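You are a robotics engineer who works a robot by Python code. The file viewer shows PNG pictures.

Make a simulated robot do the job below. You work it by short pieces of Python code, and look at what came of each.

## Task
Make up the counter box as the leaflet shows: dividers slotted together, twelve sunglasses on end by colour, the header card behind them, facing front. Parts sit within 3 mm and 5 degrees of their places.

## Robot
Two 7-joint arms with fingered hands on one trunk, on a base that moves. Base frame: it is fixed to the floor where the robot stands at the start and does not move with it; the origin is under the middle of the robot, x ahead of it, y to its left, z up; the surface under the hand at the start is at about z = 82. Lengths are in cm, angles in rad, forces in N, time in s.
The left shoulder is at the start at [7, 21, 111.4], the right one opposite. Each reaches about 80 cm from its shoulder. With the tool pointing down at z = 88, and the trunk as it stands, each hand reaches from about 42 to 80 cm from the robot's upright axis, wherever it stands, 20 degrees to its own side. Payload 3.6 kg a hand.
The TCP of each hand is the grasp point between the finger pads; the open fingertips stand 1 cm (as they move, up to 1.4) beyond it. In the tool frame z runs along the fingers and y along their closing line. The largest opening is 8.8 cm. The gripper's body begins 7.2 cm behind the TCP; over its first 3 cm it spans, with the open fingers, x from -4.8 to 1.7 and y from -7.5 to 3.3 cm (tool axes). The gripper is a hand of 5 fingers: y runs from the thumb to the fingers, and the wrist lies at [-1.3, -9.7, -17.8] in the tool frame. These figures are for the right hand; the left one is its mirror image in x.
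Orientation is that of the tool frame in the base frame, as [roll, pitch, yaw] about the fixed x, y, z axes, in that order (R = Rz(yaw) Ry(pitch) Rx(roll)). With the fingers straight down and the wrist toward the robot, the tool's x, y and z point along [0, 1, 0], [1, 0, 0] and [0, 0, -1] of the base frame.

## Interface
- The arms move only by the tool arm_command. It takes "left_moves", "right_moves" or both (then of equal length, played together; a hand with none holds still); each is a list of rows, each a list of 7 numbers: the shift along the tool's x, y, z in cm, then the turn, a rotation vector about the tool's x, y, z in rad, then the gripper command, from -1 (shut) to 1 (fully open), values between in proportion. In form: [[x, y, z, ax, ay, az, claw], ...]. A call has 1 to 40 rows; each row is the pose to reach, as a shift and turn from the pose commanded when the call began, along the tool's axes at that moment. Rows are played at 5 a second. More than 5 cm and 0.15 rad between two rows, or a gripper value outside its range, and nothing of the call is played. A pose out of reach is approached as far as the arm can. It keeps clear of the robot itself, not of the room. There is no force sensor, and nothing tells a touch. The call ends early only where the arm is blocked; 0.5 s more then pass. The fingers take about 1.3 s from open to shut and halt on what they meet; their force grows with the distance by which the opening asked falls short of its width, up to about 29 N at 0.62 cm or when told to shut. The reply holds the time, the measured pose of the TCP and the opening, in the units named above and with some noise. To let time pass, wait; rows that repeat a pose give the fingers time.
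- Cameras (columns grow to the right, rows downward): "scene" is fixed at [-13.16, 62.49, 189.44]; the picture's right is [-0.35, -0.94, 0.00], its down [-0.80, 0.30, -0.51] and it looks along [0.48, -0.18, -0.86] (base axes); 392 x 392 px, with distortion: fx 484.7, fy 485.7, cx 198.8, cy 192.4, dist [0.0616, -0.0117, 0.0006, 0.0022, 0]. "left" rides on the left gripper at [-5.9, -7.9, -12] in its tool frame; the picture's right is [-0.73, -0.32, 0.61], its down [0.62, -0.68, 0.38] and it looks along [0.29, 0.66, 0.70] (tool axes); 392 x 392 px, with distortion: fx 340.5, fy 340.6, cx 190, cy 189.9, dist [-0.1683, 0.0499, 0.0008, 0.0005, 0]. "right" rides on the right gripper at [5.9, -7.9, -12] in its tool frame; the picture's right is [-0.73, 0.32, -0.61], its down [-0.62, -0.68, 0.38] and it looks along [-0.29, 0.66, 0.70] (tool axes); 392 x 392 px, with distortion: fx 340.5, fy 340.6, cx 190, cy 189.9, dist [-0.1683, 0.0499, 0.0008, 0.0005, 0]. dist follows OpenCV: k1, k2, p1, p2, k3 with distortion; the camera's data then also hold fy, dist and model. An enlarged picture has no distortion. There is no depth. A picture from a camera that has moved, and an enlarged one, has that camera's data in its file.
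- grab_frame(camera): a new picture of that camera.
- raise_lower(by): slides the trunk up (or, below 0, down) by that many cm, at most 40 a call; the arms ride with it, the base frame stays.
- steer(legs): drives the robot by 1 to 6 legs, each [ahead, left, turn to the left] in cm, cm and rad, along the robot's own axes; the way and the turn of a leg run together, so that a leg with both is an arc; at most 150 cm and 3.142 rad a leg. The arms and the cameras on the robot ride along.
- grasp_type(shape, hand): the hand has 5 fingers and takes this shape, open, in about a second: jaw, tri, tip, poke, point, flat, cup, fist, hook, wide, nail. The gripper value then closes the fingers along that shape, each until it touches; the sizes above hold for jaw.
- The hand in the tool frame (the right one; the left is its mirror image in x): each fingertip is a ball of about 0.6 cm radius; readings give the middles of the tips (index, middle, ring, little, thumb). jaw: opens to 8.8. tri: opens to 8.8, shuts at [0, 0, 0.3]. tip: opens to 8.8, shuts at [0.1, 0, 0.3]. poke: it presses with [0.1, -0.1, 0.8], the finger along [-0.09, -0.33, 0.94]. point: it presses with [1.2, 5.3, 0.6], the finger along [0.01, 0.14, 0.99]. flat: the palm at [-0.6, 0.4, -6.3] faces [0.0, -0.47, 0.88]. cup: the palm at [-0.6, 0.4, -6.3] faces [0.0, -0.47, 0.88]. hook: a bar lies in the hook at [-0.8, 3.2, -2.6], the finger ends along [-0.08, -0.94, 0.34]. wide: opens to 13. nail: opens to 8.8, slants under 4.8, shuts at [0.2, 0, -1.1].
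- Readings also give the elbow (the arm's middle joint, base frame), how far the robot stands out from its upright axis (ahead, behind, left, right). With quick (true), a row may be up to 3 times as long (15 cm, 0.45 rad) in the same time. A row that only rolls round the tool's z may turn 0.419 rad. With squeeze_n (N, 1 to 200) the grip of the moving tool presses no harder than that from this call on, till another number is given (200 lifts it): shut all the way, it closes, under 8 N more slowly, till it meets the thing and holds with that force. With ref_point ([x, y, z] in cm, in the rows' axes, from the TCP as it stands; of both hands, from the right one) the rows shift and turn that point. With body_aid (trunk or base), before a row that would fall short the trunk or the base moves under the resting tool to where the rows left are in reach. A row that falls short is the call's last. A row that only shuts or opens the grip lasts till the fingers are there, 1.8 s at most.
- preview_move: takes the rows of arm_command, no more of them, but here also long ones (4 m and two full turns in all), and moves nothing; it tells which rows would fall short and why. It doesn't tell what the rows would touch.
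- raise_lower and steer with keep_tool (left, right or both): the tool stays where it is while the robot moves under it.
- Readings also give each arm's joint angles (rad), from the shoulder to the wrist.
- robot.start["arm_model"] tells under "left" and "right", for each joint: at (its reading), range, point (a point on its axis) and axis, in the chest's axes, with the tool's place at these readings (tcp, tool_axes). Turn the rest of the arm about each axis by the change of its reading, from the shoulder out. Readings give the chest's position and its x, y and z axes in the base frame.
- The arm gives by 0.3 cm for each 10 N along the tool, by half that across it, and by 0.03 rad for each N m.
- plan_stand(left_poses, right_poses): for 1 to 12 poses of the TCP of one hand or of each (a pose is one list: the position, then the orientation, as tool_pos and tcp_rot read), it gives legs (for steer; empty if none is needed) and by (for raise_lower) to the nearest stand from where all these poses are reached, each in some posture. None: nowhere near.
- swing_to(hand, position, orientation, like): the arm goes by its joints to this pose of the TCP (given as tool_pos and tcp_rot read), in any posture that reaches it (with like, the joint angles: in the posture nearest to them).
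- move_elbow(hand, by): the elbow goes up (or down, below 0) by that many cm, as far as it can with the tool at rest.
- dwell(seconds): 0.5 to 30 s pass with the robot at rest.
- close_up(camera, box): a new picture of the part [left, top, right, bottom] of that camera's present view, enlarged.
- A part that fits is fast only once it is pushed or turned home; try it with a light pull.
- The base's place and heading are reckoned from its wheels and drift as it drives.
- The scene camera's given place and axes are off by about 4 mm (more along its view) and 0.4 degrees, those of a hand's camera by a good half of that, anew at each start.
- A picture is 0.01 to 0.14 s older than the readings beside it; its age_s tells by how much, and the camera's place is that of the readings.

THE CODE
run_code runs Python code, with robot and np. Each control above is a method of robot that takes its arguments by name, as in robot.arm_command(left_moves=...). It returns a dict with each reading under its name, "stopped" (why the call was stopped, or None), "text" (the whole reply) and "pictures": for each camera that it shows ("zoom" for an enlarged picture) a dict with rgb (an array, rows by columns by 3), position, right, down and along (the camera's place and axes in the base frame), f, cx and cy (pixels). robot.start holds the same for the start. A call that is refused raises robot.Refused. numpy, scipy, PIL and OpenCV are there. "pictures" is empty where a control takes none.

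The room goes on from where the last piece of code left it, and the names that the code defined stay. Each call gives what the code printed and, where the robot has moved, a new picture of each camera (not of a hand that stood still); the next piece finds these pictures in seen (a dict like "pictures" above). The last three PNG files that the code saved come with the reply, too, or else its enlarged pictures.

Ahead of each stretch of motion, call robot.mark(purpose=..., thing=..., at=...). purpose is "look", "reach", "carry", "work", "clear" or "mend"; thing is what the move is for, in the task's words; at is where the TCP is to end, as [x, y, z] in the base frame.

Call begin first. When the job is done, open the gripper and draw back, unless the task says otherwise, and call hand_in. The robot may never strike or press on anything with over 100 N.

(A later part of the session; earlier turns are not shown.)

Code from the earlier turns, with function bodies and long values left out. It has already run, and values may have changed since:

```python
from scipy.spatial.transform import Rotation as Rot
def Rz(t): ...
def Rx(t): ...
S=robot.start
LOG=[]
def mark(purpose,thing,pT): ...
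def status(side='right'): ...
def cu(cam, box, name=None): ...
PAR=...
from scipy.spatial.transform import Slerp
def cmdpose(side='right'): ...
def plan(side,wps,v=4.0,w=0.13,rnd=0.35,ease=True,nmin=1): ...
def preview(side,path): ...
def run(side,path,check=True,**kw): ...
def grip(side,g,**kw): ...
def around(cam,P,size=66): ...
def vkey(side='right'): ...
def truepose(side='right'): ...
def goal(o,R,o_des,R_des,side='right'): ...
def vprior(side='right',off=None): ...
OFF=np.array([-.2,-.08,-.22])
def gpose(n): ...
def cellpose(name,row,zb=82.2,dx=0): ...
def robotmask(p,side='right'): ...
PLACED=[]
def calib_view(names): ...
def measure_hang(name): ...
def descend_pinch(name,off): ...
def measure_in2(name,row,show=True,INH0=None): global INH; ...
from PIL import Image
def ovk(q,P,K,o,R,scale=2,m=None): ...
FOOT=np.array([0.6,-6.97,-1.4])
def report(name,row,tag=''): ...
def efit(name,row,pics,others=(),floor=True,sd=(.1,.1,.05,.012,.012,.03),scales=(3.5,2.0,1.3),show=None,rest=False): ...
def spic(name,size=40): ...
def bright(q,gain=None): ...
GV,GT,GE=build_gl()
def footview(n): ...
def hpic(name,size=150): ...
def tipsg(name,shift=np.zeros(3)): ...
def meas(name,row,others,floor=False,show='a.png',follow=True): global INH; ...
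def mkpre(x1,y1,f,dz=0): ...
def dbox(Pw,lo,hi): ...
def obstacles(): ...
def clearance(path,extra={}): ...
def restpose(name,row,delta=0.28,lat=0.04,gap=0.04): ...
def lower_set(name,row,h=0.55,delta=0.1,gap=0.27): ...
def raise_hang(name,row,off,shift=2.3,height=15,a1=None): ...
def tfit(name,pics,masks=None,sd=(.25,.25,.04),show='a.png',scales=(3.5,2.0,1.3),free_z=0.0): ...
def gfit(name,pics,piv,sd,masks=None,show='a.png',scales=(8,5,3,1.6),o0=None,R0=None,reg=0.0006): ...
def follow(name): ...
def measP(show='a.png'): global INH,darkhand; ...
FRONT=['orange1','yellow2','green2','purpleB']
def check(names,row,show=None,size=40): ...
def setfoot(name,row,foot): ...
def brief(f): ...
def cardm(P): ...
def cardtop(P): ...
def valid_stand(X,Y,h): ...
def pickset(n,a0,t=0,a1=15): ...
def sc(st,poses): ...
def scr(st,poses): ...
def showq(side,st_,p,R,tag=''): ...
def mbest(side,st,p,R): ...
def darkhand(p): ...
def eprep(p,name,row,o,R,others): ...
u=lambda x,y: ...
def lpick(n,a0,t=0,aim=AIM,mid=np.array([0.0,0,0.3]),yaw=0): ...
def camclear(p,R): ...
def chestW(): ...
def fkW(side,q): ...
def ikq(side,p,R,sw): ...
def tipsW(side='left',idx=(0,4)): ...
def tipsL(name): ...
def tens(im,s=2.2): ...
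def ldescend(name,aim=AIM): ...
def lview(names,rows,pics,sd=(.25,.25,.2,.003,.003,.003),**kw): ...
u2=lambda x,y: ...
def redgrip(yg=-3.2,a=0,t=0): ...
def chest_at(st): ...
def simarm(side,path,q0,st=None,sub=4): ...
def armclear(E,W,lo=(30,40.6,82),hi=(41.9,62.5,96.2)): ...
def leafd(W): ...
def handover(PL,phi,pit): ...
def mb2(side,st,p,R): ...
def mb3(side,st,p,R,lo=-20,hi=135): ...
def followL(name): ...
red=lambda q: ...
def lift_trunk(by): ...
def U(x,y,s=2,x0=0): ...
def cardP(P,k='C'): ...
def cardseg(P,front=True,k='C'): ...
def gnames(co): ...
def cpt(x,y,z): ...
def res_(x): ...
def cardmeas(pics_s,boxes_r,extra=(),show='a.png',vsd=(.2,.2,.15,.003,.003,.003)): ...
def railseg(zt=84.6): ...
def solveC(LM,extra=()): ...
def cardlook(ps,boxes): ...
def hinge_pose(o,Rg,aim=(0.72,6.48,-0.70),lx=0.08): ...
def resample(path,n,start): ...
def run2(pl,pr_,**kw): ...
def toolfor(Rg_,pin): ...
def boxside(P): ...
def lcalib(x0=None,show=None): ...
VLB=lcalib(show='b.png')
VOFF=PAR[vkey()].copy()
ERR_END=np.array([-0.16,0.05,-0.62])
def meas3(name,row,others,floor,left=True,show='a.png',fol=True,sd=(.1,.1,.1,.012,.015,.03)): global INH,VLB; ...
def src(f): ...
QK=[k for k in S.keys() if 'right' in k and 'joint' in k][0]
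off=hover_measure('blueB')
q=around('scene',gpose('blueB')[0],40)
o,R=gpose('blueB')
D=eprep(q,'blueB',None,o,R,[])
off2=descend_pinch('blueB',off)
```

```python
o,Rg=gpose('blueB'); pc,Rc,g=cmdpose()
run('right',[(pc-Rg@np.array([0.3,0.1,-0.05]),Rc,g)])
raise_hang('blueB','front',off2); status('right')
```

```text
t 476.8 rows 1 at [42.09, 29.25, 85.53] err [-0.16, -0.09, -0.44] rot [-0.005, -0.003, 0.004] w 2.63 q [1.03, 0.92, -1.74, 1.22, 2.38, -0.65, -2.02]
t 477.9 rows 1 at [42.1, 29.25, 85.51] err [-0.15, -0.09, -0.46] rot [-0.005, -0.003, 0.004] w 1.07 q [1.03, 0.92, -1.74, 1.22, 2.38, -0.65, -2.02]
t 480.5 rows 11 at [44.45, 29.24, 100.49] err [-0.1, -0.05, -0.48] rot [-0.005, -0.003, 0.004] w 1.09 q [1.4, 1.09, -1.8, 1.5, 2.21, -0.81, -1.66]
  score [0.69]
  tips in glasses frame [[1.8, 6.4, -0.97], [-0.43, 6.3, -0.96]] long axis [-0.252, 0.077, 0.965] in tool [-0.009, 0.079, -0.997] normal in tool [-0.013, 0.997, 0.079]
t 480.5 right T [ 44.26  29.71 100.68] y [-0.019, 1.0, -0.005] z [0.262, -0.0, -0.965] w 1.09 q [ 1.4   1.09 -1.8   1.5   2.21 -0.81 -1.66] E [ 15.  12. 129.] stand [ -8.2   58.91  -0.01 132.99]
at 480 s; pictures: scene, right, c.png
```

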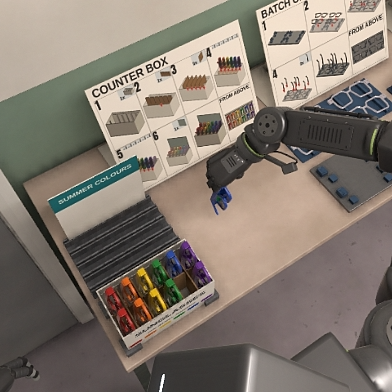

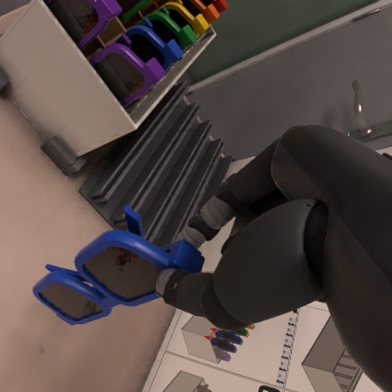

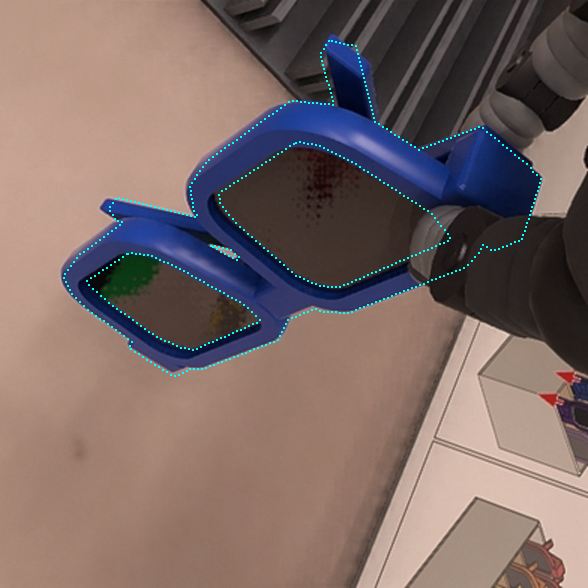

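```python
grip('right',-1,squeeze_n=9)
PAR[vkey()]=vprior(off=off2); measure_hang('blueB')
pt,Rt=truepose(); o,R=gpose('blueB'); INH=(Rt.T@(o-pt),Rt.T@R)
print(INH[0],INH[1].round(3)); print(VOFF,OFF,ERR_END)
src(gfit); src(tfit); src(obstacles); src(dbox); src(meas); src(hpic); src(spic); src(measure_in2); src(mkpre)
```

```text
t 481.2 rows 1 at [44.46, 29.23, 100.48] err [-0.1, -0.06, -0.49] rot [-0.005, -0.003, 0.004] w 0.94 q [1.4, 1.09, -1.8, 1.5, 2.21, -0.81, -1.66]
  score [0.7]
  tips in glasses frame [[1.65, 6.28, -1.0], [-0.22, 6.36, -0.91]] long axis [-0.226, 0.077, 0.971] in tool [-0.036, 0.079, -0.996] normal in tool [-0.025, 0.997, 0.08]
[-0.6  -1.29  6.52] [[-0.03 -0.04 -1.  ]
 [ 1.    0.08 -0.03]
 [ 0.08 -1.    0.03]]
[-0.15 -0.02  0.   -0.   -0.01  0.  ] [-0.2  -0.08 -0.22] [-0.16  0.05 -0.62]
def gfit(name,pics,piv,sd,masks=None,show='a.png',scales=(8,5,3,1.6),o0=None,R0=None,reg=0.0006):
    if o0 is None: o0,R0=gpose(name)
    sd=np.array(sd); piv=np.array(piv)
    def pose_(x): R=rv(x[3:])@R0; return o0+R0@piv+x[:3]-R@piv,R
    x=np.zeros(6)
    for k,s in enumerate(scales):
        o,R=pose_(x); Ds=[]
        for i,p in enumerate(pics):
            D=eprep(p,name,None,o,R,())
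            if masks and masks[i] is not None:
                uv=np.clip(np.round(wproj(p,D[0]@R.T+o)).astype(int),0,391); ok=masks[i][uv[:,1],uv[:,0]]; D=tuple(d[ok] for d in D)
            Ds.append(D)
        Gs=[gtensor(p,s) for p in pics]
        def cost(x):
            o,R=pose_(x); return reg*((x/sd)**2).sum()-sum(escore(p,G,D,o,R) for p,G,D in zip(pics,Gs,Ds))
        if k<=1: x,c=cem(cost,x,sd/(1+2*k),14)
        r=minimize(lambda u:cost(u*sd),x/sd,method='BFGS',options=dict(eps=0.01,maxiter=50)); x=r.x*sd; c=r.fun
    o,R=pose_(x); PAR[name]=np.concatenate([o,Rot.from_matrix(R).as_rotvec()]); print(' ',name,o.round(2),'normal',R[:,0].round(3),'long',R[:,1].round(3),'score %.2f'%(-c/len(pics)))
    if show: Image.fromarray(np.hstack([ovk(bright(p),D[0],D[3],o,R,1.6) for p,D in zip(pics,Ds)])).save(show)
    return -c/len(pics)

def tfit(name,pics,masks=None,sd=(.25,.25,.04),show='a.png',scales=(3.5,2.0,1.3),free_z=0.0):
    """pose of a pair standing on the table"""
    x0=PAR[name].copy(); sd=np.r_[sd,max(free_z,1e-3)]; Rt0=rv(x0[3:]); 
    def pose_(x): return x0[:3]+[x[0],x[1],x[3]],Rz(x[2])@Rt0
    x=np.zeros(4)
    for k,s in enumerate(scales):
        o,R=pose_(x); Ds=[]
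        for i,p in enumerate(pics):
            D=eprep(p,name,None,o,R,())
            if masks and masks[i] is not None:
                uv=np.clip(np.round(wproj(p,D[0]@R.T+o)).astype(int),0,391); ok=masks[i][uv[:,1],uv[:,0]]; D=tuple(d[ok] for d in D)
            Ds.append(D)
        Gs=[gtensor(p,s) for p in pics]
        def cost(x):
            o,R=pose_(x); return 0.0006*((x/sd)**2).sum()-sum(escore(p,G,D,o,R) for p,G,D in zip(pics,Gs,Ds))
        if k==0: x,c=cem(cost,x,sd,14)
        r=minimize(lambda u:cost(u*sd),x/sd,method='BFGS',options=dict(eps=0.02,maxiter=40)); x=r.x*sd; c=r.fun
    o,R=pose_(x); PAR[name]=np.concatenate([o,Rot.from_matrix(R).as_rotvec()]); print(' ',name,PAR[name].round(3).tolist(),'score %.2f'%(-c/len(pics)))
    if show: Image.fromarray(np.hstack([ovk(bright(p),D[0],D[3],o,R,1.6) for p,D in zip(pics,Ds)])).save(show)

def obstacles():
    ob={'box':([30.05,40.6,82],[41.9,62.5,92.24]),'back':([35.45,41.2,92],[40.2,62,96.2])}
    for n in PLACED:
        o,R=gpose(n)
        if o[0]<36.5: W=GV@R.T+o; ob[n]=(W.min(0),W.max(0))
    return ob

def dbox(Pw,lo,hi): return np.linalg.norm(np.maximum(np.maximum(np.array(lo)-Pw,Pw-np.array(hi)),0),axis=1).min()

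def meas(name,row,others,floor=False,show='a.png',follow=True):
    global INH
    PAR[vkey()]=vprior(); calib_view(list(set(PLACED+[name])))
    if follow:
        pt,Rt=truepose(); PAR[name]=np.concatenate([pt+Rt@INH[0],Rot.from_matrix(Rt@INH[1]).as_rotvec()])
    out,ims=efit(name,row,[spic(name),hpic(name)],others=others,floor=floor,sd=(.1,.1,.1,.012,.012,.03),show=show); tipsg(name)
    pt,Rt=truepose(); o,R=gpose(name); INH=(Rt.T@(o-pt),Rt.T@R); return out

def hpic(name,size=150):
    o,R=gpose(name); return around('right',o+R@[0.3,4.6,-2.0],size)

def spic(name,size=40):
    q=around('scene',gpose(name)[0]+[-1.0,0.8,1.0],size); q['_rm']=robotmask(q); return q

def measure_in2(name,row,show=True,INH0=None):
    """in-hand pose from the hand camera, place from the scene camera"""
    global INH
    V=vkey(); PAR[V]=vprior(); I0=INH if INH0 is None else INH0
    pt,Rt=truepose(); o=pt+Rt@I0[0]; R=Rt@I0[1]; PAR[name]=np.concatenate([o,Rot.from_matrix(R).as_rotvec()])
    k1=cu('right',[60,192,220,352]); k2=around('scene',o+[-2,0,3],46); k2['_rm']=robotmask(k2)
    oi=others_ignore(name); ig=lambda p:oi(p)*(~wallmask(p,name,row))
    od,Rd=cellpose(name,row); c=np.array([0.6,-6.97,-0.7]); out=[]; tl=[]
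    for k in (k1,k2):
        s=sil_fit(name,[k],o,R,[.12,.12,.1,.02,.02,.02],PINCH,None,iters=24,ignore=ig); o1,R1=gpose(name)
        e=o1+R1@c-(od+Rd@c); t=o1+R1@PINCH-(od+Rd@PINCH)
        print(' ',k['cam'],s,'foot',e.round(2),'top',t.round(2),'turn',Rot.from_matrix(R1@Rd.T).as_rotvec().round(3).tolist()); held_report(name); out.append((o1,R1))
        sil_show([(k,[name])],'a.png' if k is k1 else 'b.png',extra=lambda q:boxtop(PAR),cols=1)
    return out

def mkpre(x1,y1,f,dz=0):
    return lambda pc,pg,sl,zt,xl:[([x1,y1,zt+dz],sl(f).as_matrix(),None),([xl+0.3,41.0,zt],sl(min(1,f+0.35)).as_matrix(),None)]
at 481 s; pictures: scene, c.png
```

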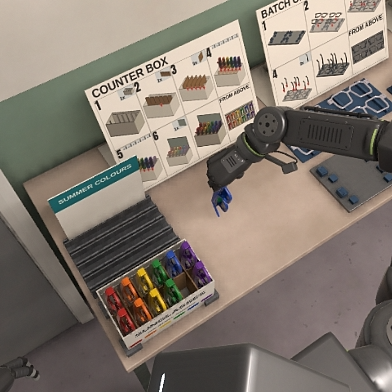

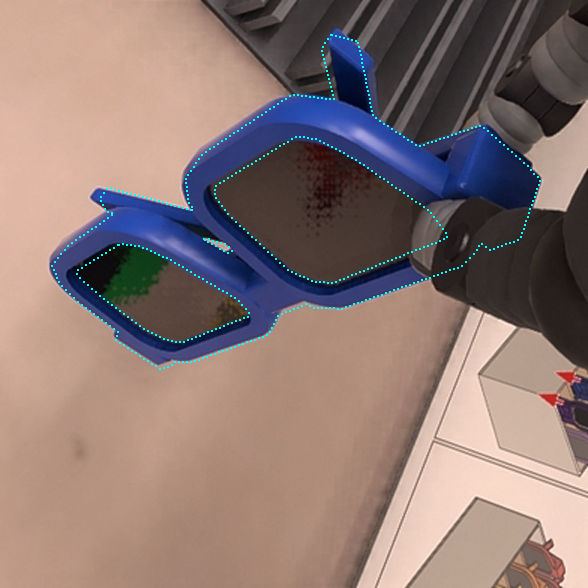

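```python
print(type(LOG[-1]), LOG[-1] if len(str(LOG[-1]))<600 else str(LOG[-1])[:600])
ws=[]
for l in LOG:
    try: ws.append((round(l['clock']),round(l['right_width'],2)))
    except Exception as e: pass
print([w for w in ws if w[0]>150 and 0.5<w[1]<1.6])
Image.fromarray(np.hstack([bright(cu('right',[150,215,230,295]))['rgb'],bright(around('scene',gpose('blueB')[0]+gpose('blueB')[1]@[0.5,3,-1],40))['rgb']])).resize((1568,784)).save('a.png')
print(GV[112:128].round(2))
```

```text
<class 'dict'> {'stopped': None, 'text': "clock: 481.2\nleft_tool_pos: [8.4, 85.3, 104.39]\nleft_tcp_rot: [3.138, 0.216, 0.93]\nleft_width: 6.15\nleft_shape: tri\nleft_fingertips: [[-0.8, 3.7, 0.3], [0.71, 3.71, 0.33], [2.13, -0.53, -4.71], [3.09, -0.69, -5.2], [0.04, -3.83, 0.29]]\nleft_joint angles: [1.248, 1.517, -1.679, 2.283, 1.602, -0.632, -0.178]\nleft_elbow: [-20.82, 108.56, 131.14]\nright_tool_pos: [36.51, 38.84, 100.67]\nright_tcp_rot: [-3.136, 0.265, -2.896]\nright_width: 0.94\nright_shape: tip\nright_fingertips: [[0.13, 0.87, 0.36], [-0.69, -0.28, -4.61], [-2.11, -0.69, -5.1], [-3.02, -0.58, -5.6
[(155, 1.1), (158, 1.16), (161, 0.98), (164, 0.99), (165, 0.99), (173, 1.15), (175, 1.13), (179, 1.09), (181, 1.09), (182, 1.09), (183, 1.09), (192, 1.58), (194, 1.52), (198, 1.07), (201, 1.0), (202, 1.0), (205, 1.39), (206, 1.27), (208, 1.27), (209, 1.27), (212, 1.19), (213, 1.2), (214, 1.25), (216, 1.39), (217, 1.29), (218, 1.29), (219, 1.29), (225, 1.46), (226, 1.29), (227, 1.29), (228, 1.29), (236, 1.42), (238, 1.12), (242, 0.85), (244, 0.76), (246, 0.76), (254, 1.44), (257, 1.15), (261, 0.93), (263, 0.93), (264, 0.93), (273, 1.54), (276, 1.48), (280, 1.17), (282, 1.17), (283, 1.17), (301, 1.36), (314, 0.55), (344, 1.3), (345, 1.27), (346, 1.27), (348, 1.28), (354, 1.25), (355, 1.09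), (356, 1.09), (372, 1.47), (456, 1.3), (458, 1.3), (466, 1.25), (468, 1.25), (469, 1.25), (478, 1.07), (480, 1.09), (481, 0.94)]
[[ 0.58  1.2  -0.6 ]
 [ 0.58  0.98 -1.07]
 [ 0.58  1.32 -2.75]
 [ 0.58  1.59 -3.28]
 [ 0.58  2.07 -3.59]
 [ 0.58  5.27 -3.58]
 [ 0.58  5.57 -3.33]
 [ 0.58  5.79 -2.7 ]
 [ 0.   -6.21  0.  ]
 [ 0.   -6.21 -1.42]
 [ 0.   -6.97  0.  ]
 [ 0.   -6.97 -1.42]
 [ 1.23 -6.21  0.  ]
 [ 1.23 -6.21 -1.42]
 [ 1.23 -6.97  0.  ]
 [ 1.23 -6.97 -1.42]]
at 481 s; pictures: a.png
```

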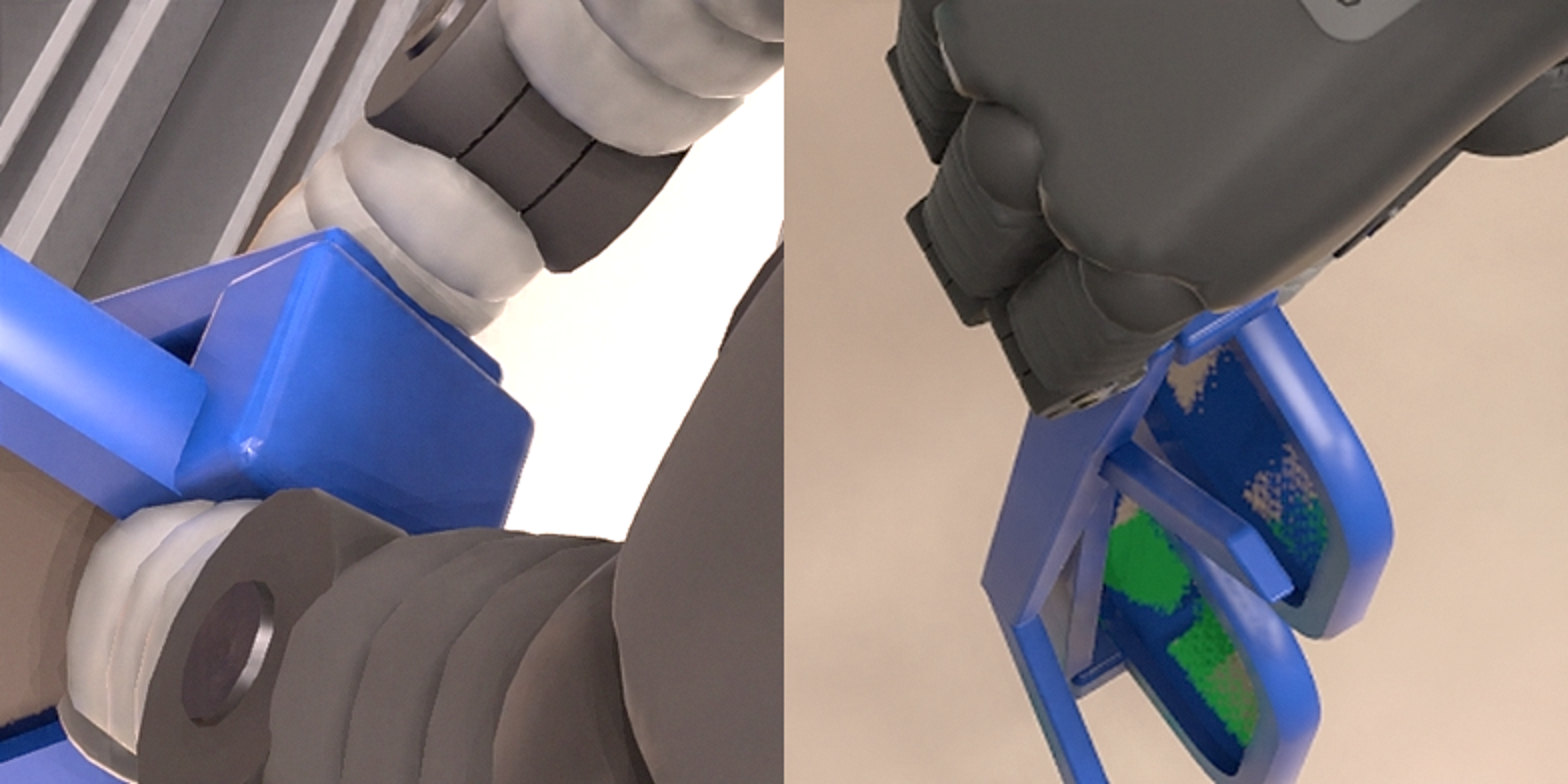

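```python
name='blueB'; o,R=gpose(name); pc,Rc,_=cmdpose()
od,Rd=cellpose(name,'front',93.2,-0.7); pg,Rg_=goal(o,R,od,Rd); sl=Slerp([0,1],Rot.from_matrix([Rc,Rg_]))
print(pg,Rg_.round(3))
zt=pg[2]+4.6
wps=[([41.0,31.5,zt-3.5],sl(0.4).as_matrix(),None),([36.0,37.0,zt+0.2],sl(0.85).as_matrix(),None),([pg[0]+0.2,pg[1]-1.0,zt+0.2],Rg_,None),([pg[0],pg[1],zt-0.8],Rg_,None),(pg,Rg_,None)]
path=plan('right',wps,v=[2.2,2.8,2.6,1.2,1.4],w=0.08,rnd=0.25)
for a,b,g in path: print(a.round(1),end=' ')
print(); clearance(path); print(preview('right',path))
for q_,E,W,e in simarm('right',path,S[QK])[::3]: print(q_.round(2),E.round(0),W.round(0),round(e,2))
```

```text
[ 33.43  45.76 107.27] [[-1.   -0.02  0.03]
 [-0.02  1.    0.08]
 [-0.04  0.08 -1.  ]]
[ 44.1  29.6 101.9] [ 43.2  30.1 103.8] [ 42.3  30.7 105.7] [ 41.4  31.3 107.6] [ 40.   32.6 109.1] [ 38.3  34.4 110.3] [ 36.7  36.3 111.6] [ 35.5  38.5 112.1] [ 34.8  40.9 112.1] [ 34.   43.4 112.1] [ 33.6  45.1 111.7] [ 33.4  45.7 110.7] [ 33.4  45.8 109.3] [ 33.4  45.8 107.9] [ 33.4  45.8 107.3] 
   box [10.4, 9.6, 9.0, 8.7, 7.9, 7.2, 6.9, 6.3, 6.1, 6.1, 5.7, 4.7, 3.3, 1.9, 1.3]
   back [11.3, 10.5, 9.6, 8.9, 7.5, 5.7, 4.5, 3.2, 2.1, 2.2, 2.1, 1.6, 1.4, 1.3, 1.3]
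   orange1 [26.1, 25.7, 24.8, 23.9, 22.2, 20.1, 18.3, 16.1, 13.7, 11.3, 9.5, 8.6, 8.4, 8.4, 8.4]
   yellow2 [22.8, 22.4, 21.4, 20.5, 18.7, 16.6, 14.8, 12.7, 10.3, 7.9, 6.2, 5.3, 4.9, 4.9, 4.9]
   green2 [19.2, 18.9, 17.8, 16.8, 15.0, 12.9, 11.1, 9.0, 6.8, 4.7, 3.3, 2.2, 1.2, 1.1, 1.1]
   purpleB [12.8, 12.6, 11.3, 10.2, 8.1, 5.9, 4.4, 3.2, 2.1, 2.1, 1.8, 1.4, 1.2, 1.2, 1.2]
   redB [29.6, 29.2, 28.3, 27.4, 25.8, 23.7, 21.8, 19.6, 17.2, 14.7, 12.9, 12.2, 12.0, 12.0, 12.0]
every row is in reach
[ 1.43  1.1  -1.8   1.53  2.21 -0.83 -1.61] [ 15.  11. 130.] [ 41.  20. 119.] 0.0
[ 1.56  1.17 -1.8   1.69  2.18 -0.94 -1.42] [ 13.  10. 132.] [ 40.  21. 125.] 0.0
[ 1.66  1.2  -1.8   1.9   2.16 -0.97 -1.16] [ 13.   9. 133.] [ 37.  25. 129.] 0.0
[ 1.68  1.1  -1.83  2.05  2.07 -0.85 -0.9 ] [ 15.  11. 134.] [ 35.  32. 129.] 0.0
[ 1.64  1.03 -1.87  2.06  1.99 -0.76 -0.85] [ 17.  12. 133.] [ 34.  35. 126.] 0.0
at 481 s; pictures: scene
```

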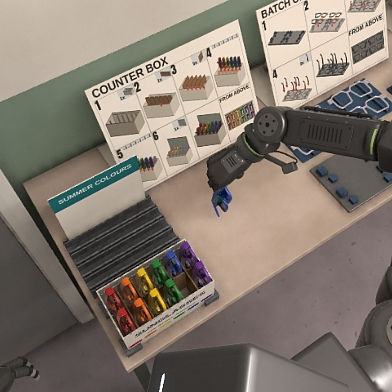

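```python
mark('carry','blue sunglasses',cellpose(name,'front')[0]+[-0.75,0.8,6.6])
run('right',path); status('right')
PAR[vkey()]=vprior(off=off2); follow(name); report(name,'front','predicted')
q1=spic(name,60); q2=around('scene',gpose(name)[0]+gpose(name)[1]@[0.6,-5,-1.5],30); 
o,R=gpose(name); q3=around('left',o+R@[0.6,-2,-2],130); VLB=lcalib(VLB); q3=around('left',o+R@[0.6,-2,-2],130); q4=cu('right',[20,192,220,392])
IM=[]
for q in (q1,q3,q4):
    D=eprep(q,name,None,o,R,[]); IM.append(ovk(bright(q),D[0],D[3],o,R,1.5))
Image.fromarray(np.hstack(IM)).save('a.png')
```

```text
t 484.8 rows 15 at [33.3, 45.75, 106.63] err [-0.13, -0.0, -0.64] rot [-0.009, -0.005, 0.003] w 0.98 q [1.62, 1.02, -1.92, 2.05, 1.97, -0.7, -0.88]
t 484.8 right T [ 33.11  46.22 106.82] y [-0.025, 0.997, 0.071] z [0.038, 0.072, -0.997] w 0.98 q [ 1.62  1.02 -1.93  2.05  1.97 -0.7  -0.88] E [ 17.  12. 133.] stand [ -8.19  58.91  -0.01 132.8 ]
blueB    foot [-0.67 -0.06 10.98] top [-0.69 -0.03 10.98] centre [-0.68 -0.04 10.98] |11.00| turn [-0.1 -0.1 -0. ] tot 0.2 gap -0.20 predicted
at 485 s; pictures: scene, right, a.png
```

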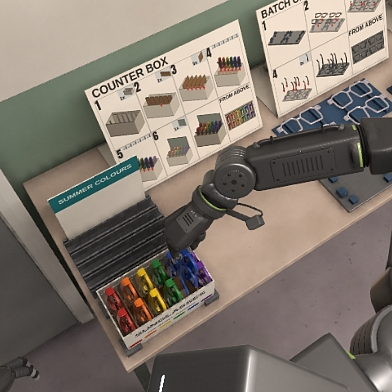

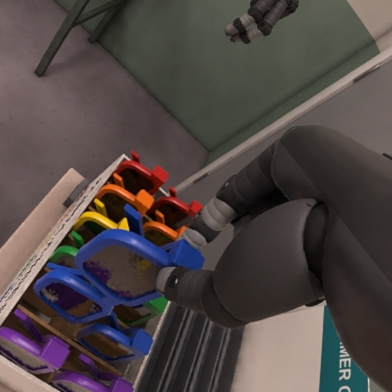

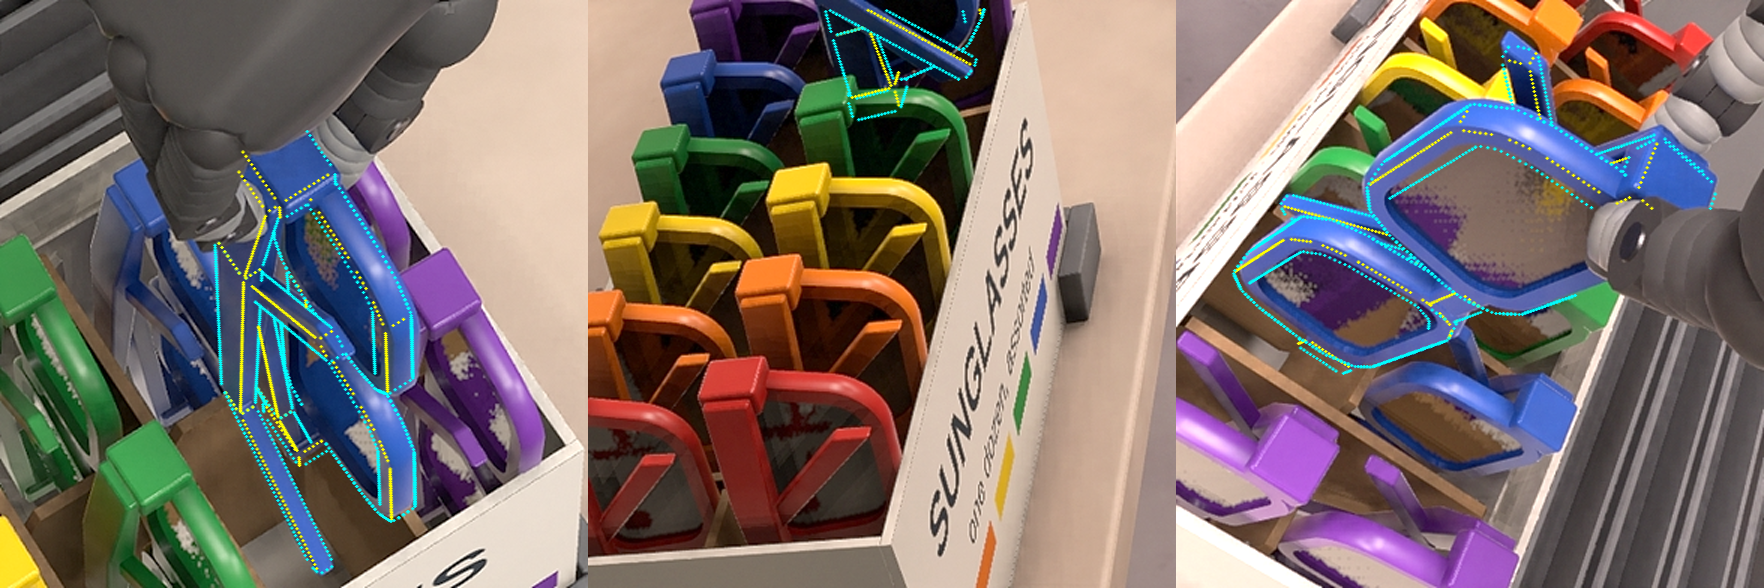

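```python
PAR[vkey()]=vprior(off=off2)
calib_view(list(set(PLACED+[name])))
print(PAR[vkey()].round(3), 'off', truepose()[0]-cmdpose()[0])
follow(name)
pics=[spic(name,60),cu('right',[20,192,220,392]),cu('left',[195,0,275,80])]
out,ims=efit(name,'front',pics,others=['green2','yellow2'],floor=False,sd=(.1,.1,.1,.015,.015,.03),scales=(5,3.5,2,1.3),show='a.png'); tipsg(name)
pt,Rt=truepose(); o,R=gpose(name); INH=(Rt.T@(o-pt),Rt.T@R)
Image.fromarray(footview(name)).save('b.png')
```

```text
view [-0.131, -0.098, 0.051, -0.002, 0.001, 0.002] 3
[-0.17 -0.26  0.42  0.    0.   -0.  ] off [-0.34 -0.23 -0.21]
blueB    foot [-0.94  0.04 11.17] top [-0.92 -0.06 11.17] centre [-0.95 -0.05 11.18] |11.22| turn [0.5 0.1 2.2] tot 2.2 gap -0.47 score 0.34 view [-0.01  0.11  0.06]
  tips [[1.5, 6.41, -0.92], [-0.5, 6.41, -0.99]] normal in tool [0.012, 0.998, 0.065] long in tool [-0.038, 0.065, -0.997]
at 485 s; pictures: a.png, b.png
```

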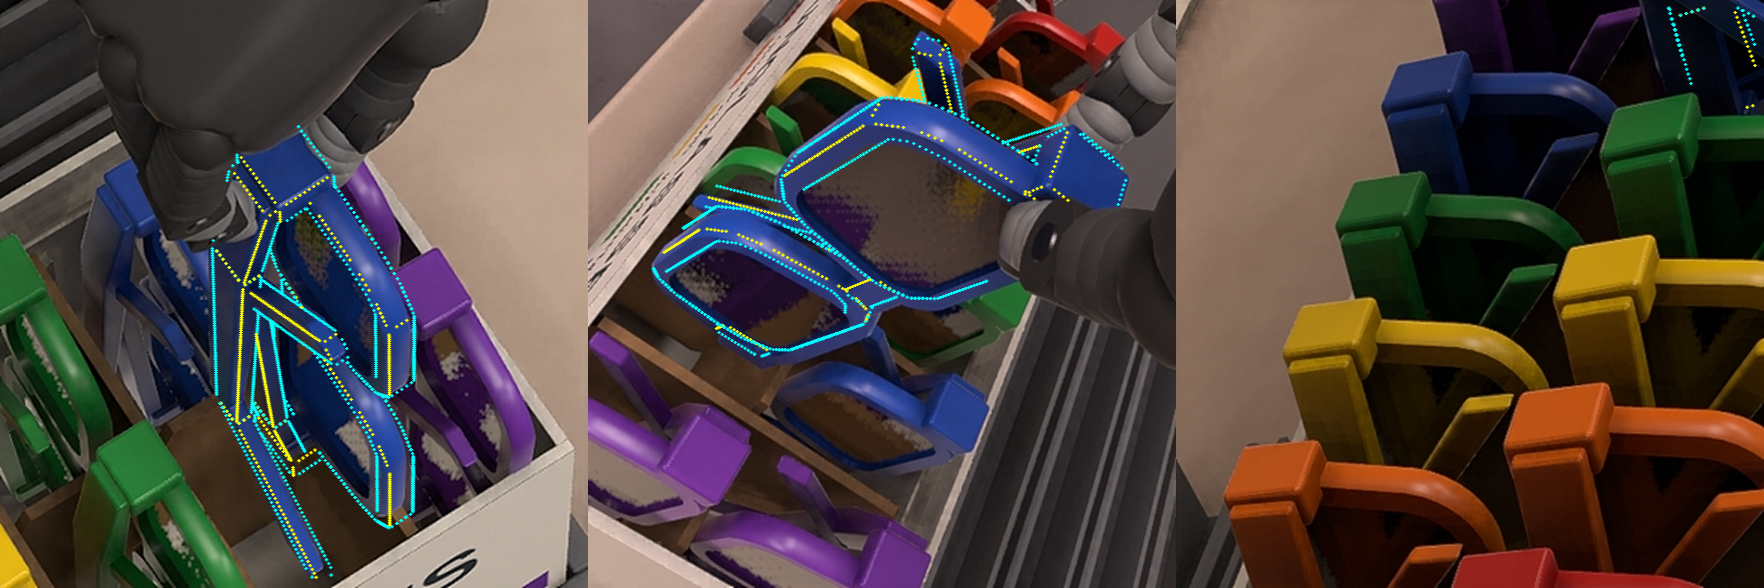

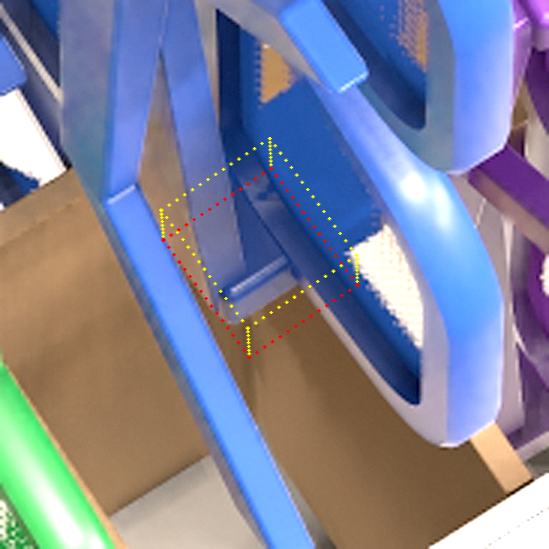

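```python
ps=spic(name,60); ps2=around('scene',gpose(name)[0]+gpose(name)[1]@[0.6,-3.5,-2],34); ps2['_rm']=robotmask(ps2); pl=cu('left',[240,0,320,80])
PAR[vkey('left')]=VLB
setfoot(name,'front',(-0.72,0.1))
gfit(name,[ps,ps2,pl],[0.7,0,-1.5],[.1,.1,.12,.015,.015,.03],scales=(5,3.5,2,1.3)); report(name,'front')
Image.fromarray(footview(name)).save('b.png')
```

```text
blueB [ 34.22  44.88 100.03] normal [-0.01  1.    0.01] long [-0.03 -0.01  1.  ] score 0.48
blueB    foot [-0.41 -0.06 10.83] top [-0.79 -0.18 10.84] centre [-0.62 -0.14 10.82] |10.83| turn [ 0.5 -1.6  1. ] tot 2.0 gap 0.09
at 485 s; pictures: a.png, b.png
```

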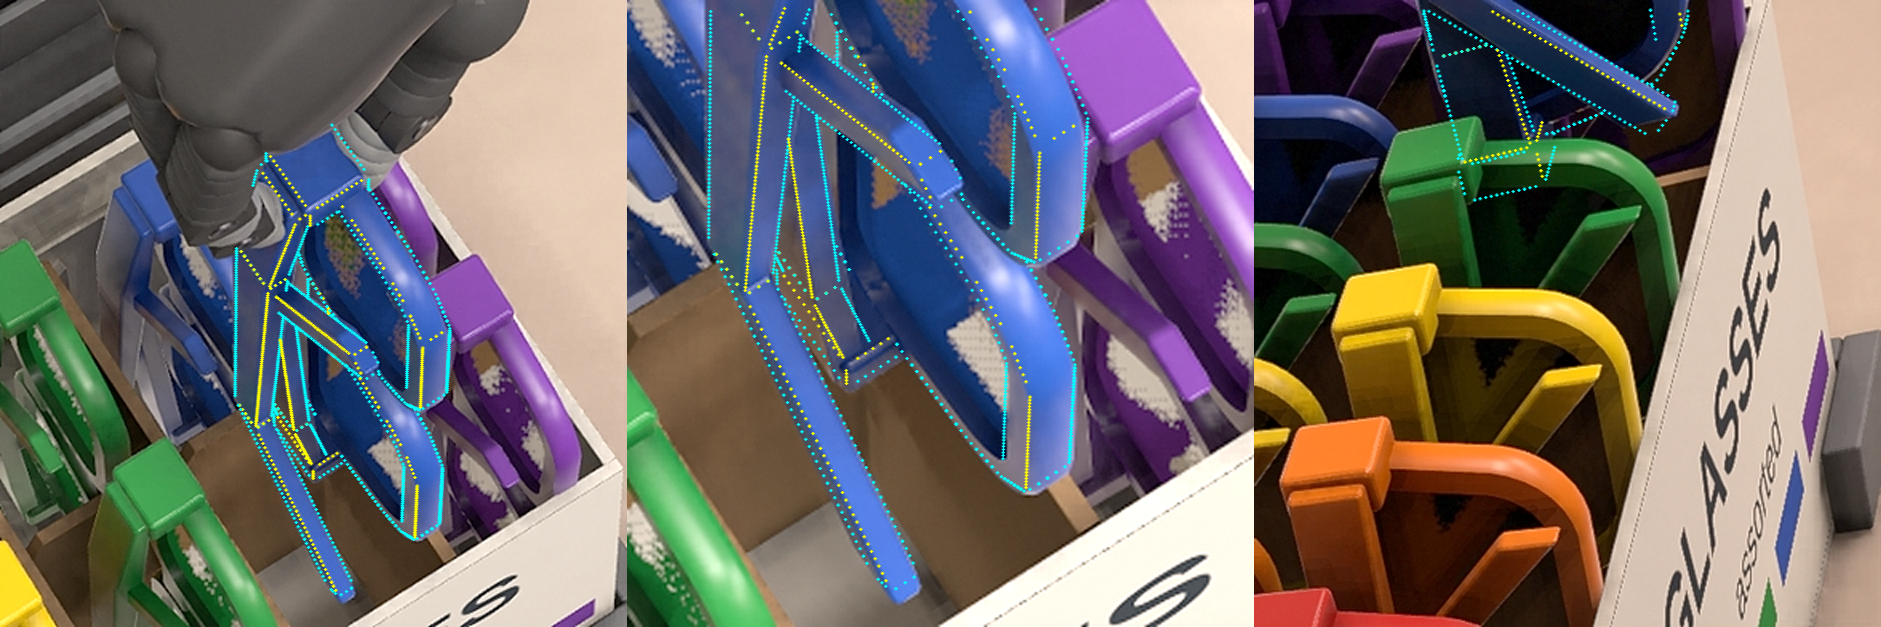

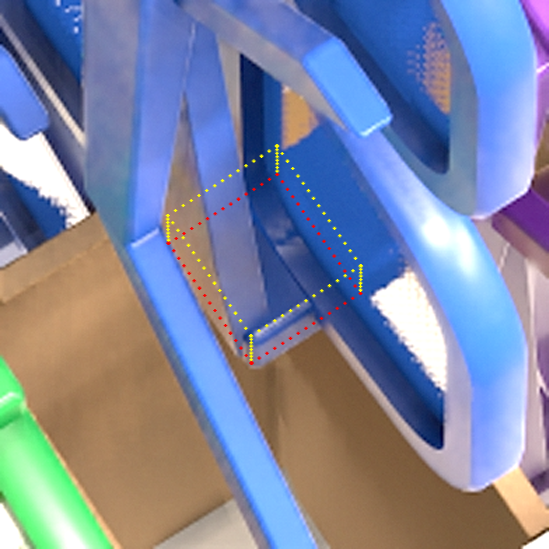

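```python
PAR[name][:3]+=[-0.06,0.02,0.17]
PAR[vkey()]=vprior(off=np.array([-0.2,-0.1,-0.5]))
pt,Rt=truepose(); o,R=gpose(name); INH=(Rt.T@(o-pt),Rt.T@R); tipsg(name); VO2=PAR[vkey()].copy(); print(VO2,VOFF)
ERR_END=np.array([-0.13,-0.03,-0.58])
lower_set(name,'front',h=0.65,delta=0.1,gap=0.27); status('right')
VOFF0=VOFF.copy(); VOFF=VO2.copy()
out=meas3(name,'front',['green2'],False)
```

```text
tips [[1.68, 6.26, -0.85], [-0.33, 6.26, -0.88]] normal in tool [-0.007, 0.998, 0.067] long in tool [-0.009, 0.067, -0.998]
[-0.04 -0.18  0.09  0.    0.   -0.  ] [-0.15 -0.02  0.   -0.   -0.01  0.  ]
t 487.3 rows 10 at [33.94, 46.04, 96.25] err [-0.05, 0.1, -0.61] rot [-0.009, -0.004, 0.004] w 0.97 q [1.39, 0.91, -1.97, 1.87, 1.91, -0.53, -1.0]
t 487.3 right T [33.75 46.5  96.44] y [-0.008, 0.998, 0.063] z [0.04, 0.063, -0.997] w 0.97 q [ 1.39  0.91 -1.97  1.87  1.91 -0.53 -1.  ] E [ 19.  15. 128.] stand [ -8.2   58.91  -0.01 132.81]
blueB    foot [0.12 0.13 0.75] top [-0.11  0.21  0.75] centre [-0.01  0.15  0.73] |0.75| turn [-0.3 -1.   1.1] tot 1.5 gap 0.44 score 0.52
at 487 s; pictures: scene, right, a.png, b.png
```

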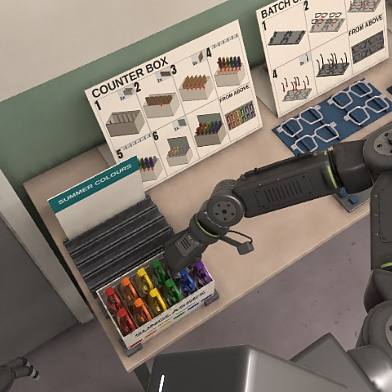

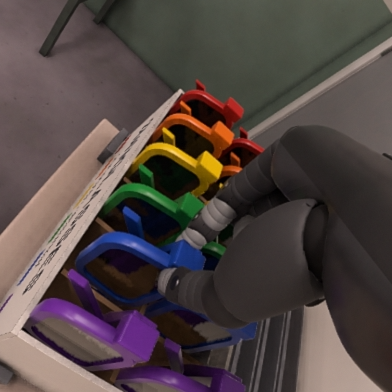

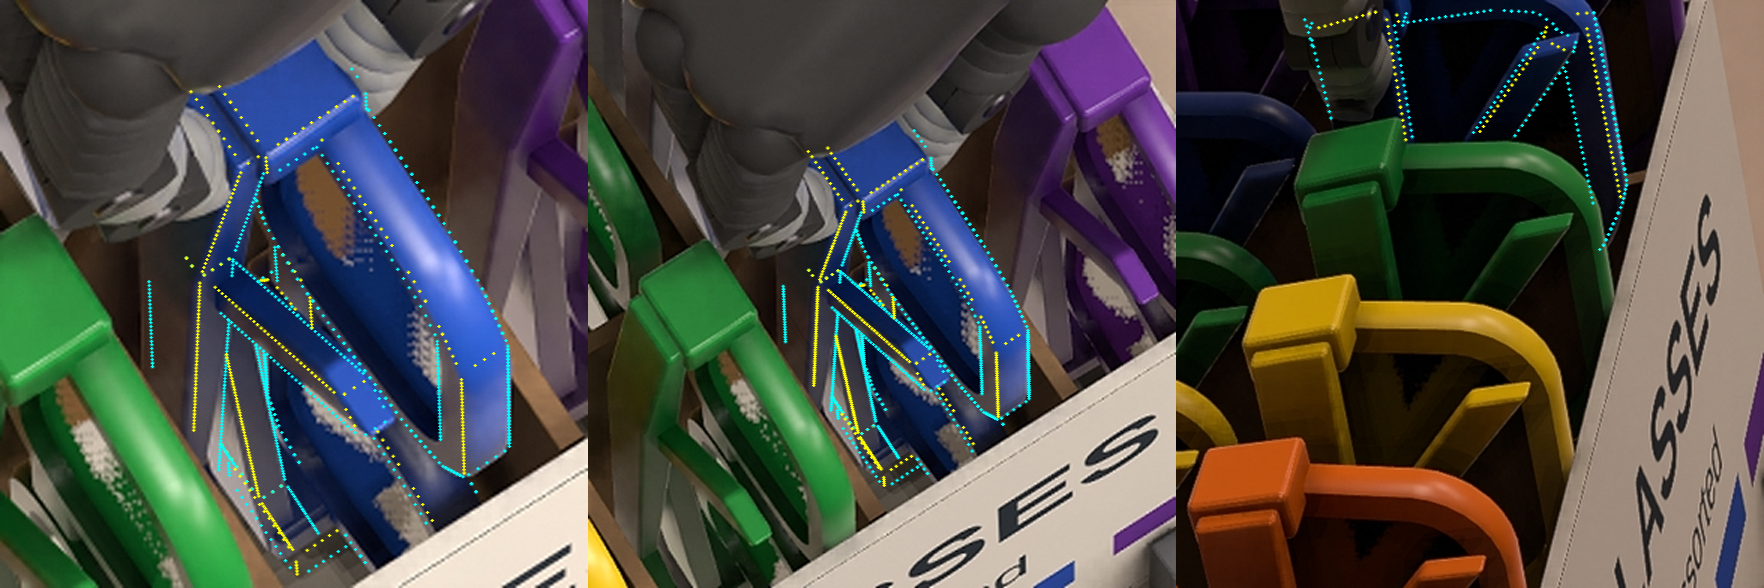

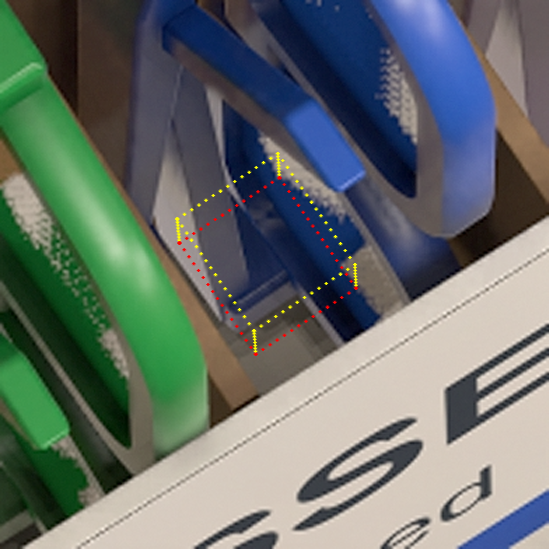

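```python
setfoot(name,'front',(0.44,0.2)); report(name,'front'); Image.fromarray(footview(name)).save('c.png')
out=meas3(name,'front',['green2'],False,fol=False,sd=(.08,.08,.1,.004,.004,.03)); tipsg(name)
```

```text
blueB    foot [0.44 0.2  0.74] top [-0.11  0.21  0.75] centre [0.14 0.19 0.71] |0.75| turn [-0.  -2.3  1.1] tot 2.6 gap 0.54 
blueB    foot [0.4  0.1  0.74] top [-0.15  0.21  0.75] centre [0.1  0.14 0.7 ] |0.72| turn [-0.4 -2.3  1.3] tot 2.7 gap 0.50 score 0.52
  tips [[1.6, 6.15, -0.91], [-0.32, 6.16, -0.82]] normal in tool [0.016, 0.997, 0.074] long in tool [0.004, 0.074, -0.997]
at 487 s; pictures: c.png, a.png, b.png
```

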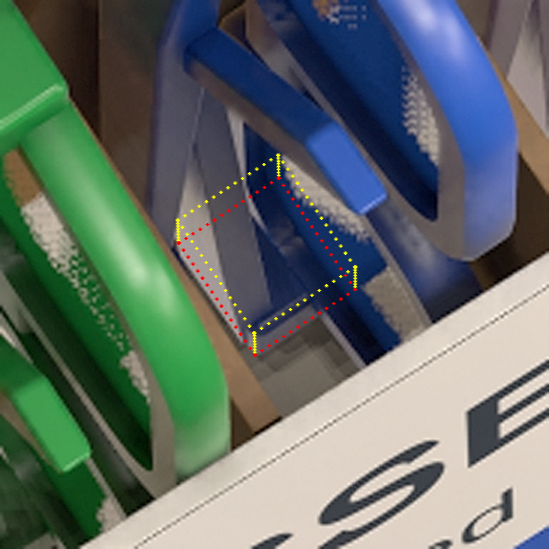

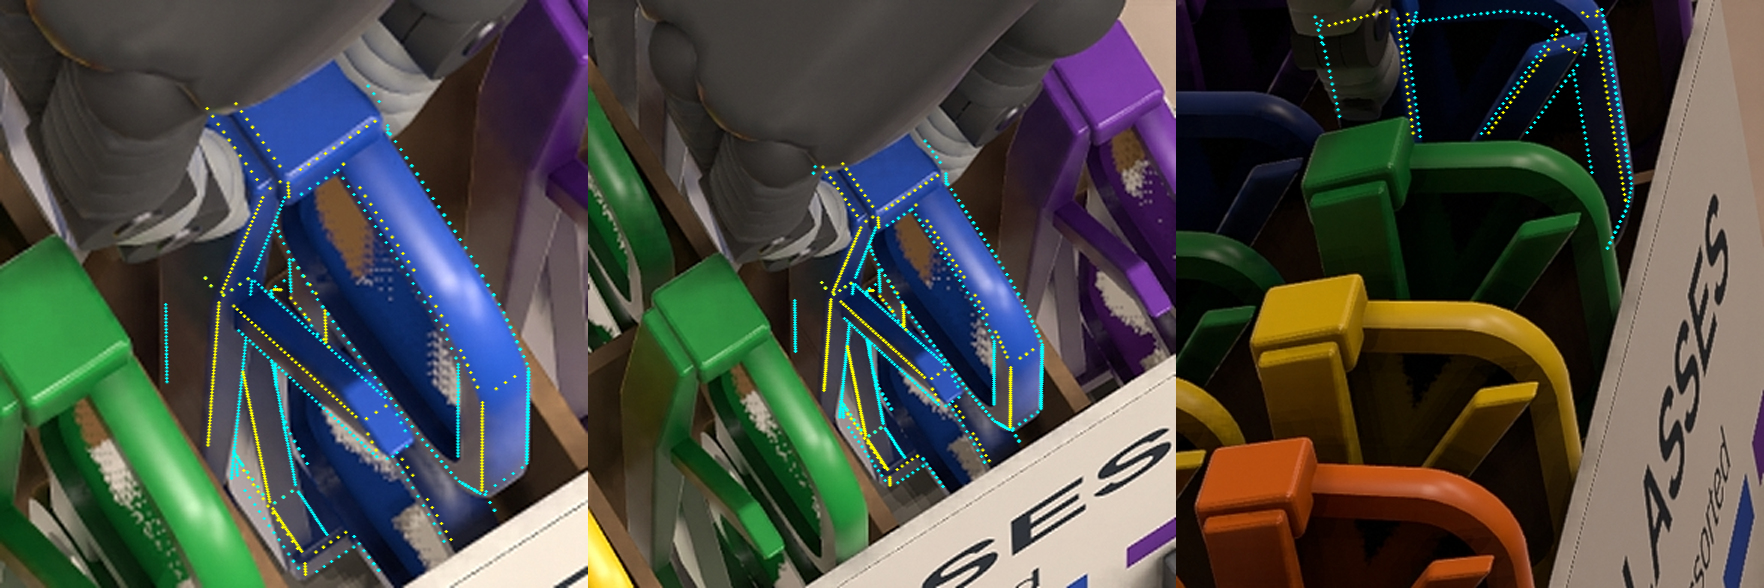

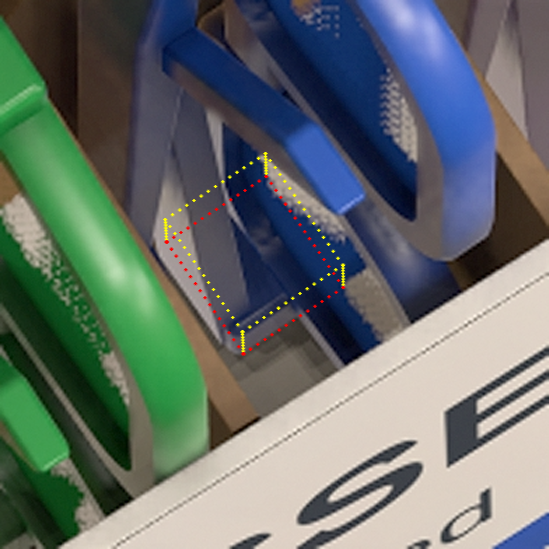

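```python
def settle2(name,row,foot=None,tilt=0.0,yaw=0.0,press=0.06,**kw):
    if foot is not None: setfoot(name,row,foot)
    o,R=gpose(name); od,Rd=restpose(name,row,**kw); f=od+Rd@FOOT; Rd=Rz(yaw)@Rx(-tilt/13.3)@Rd; od=f-Rd@FOOT
    pg,Rg_=goal(o,R,od,Rd); pc,Rc,_=cmdpose(); h=pc[2]-pg[2]
    print('  move',(pg-pc).round(2),Rot.from_matrix(Rg_@Rc.T).as_rotvec().round(3).tolist())
    run('right',[(pg+[0,0,h*0.85],Rg_,-1),(pg+[0,0,h*0.5],Rg_,-1),(pg-[0,0,press],Rg_,-1)])
    PAR[name]=np.r_[od,Rot.from_matrix(Rd).as_rotvec()]
settle2(name,'front',foot=(0.43,0.19),tilt=0.11,yaw=0.0,press=0.08,delta=0.16,lat=-0.04,gap=0.16); status('right')
Image.fromarray(footview(name)).save('c.png')
out=meas3(name,'front',['green2'],True,fol=False,sd=(.1,.1,.05,.006,.006,.03)); tipsg(name)
```

```text
move [-0.32 -0.13 -0.73] [-0.007, -0.004, -0.023]
t 488.3 rows 3 at [33.65, 45.81, 95.56] err [-0.02, -0.0, -0.48] rot [-0.006, -0.007, -0.0] w 0.97 q [1.38, 0.92, -2.0, 1.89, 1.86, -0.49, -0.96]
t 488.3 right T [33.46 46.27 95.75] y [0.019, 0.998, 0.059] z [0.048, 0.059, -0.997] w 0.97 q [ 1.38  0.92 -2.    1.89  1.85 -0.49 -0.95] E [ 19.  15. 128.] stand [ -8.19  58.91  -0.01 132.81]
blueB    foot [ 0.08 -0.23  0.01] top [-0.46  0.03  0.02] centre [-0.2  -0.1  -0.03] |0.23| turn [-1.1 -2.3  0.4] tot 2.6 gap 0.15 score 0.50
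  tips [[1.55, 6.19, -0.87], [-0.37, 6.18, -0.8]] normal in tool [0.026, 0.996, 0.082] long in tool [-0.003, 0.082, -0.997]
at 488 s; pictures: scene, right, c.png, a.png, b.png
```

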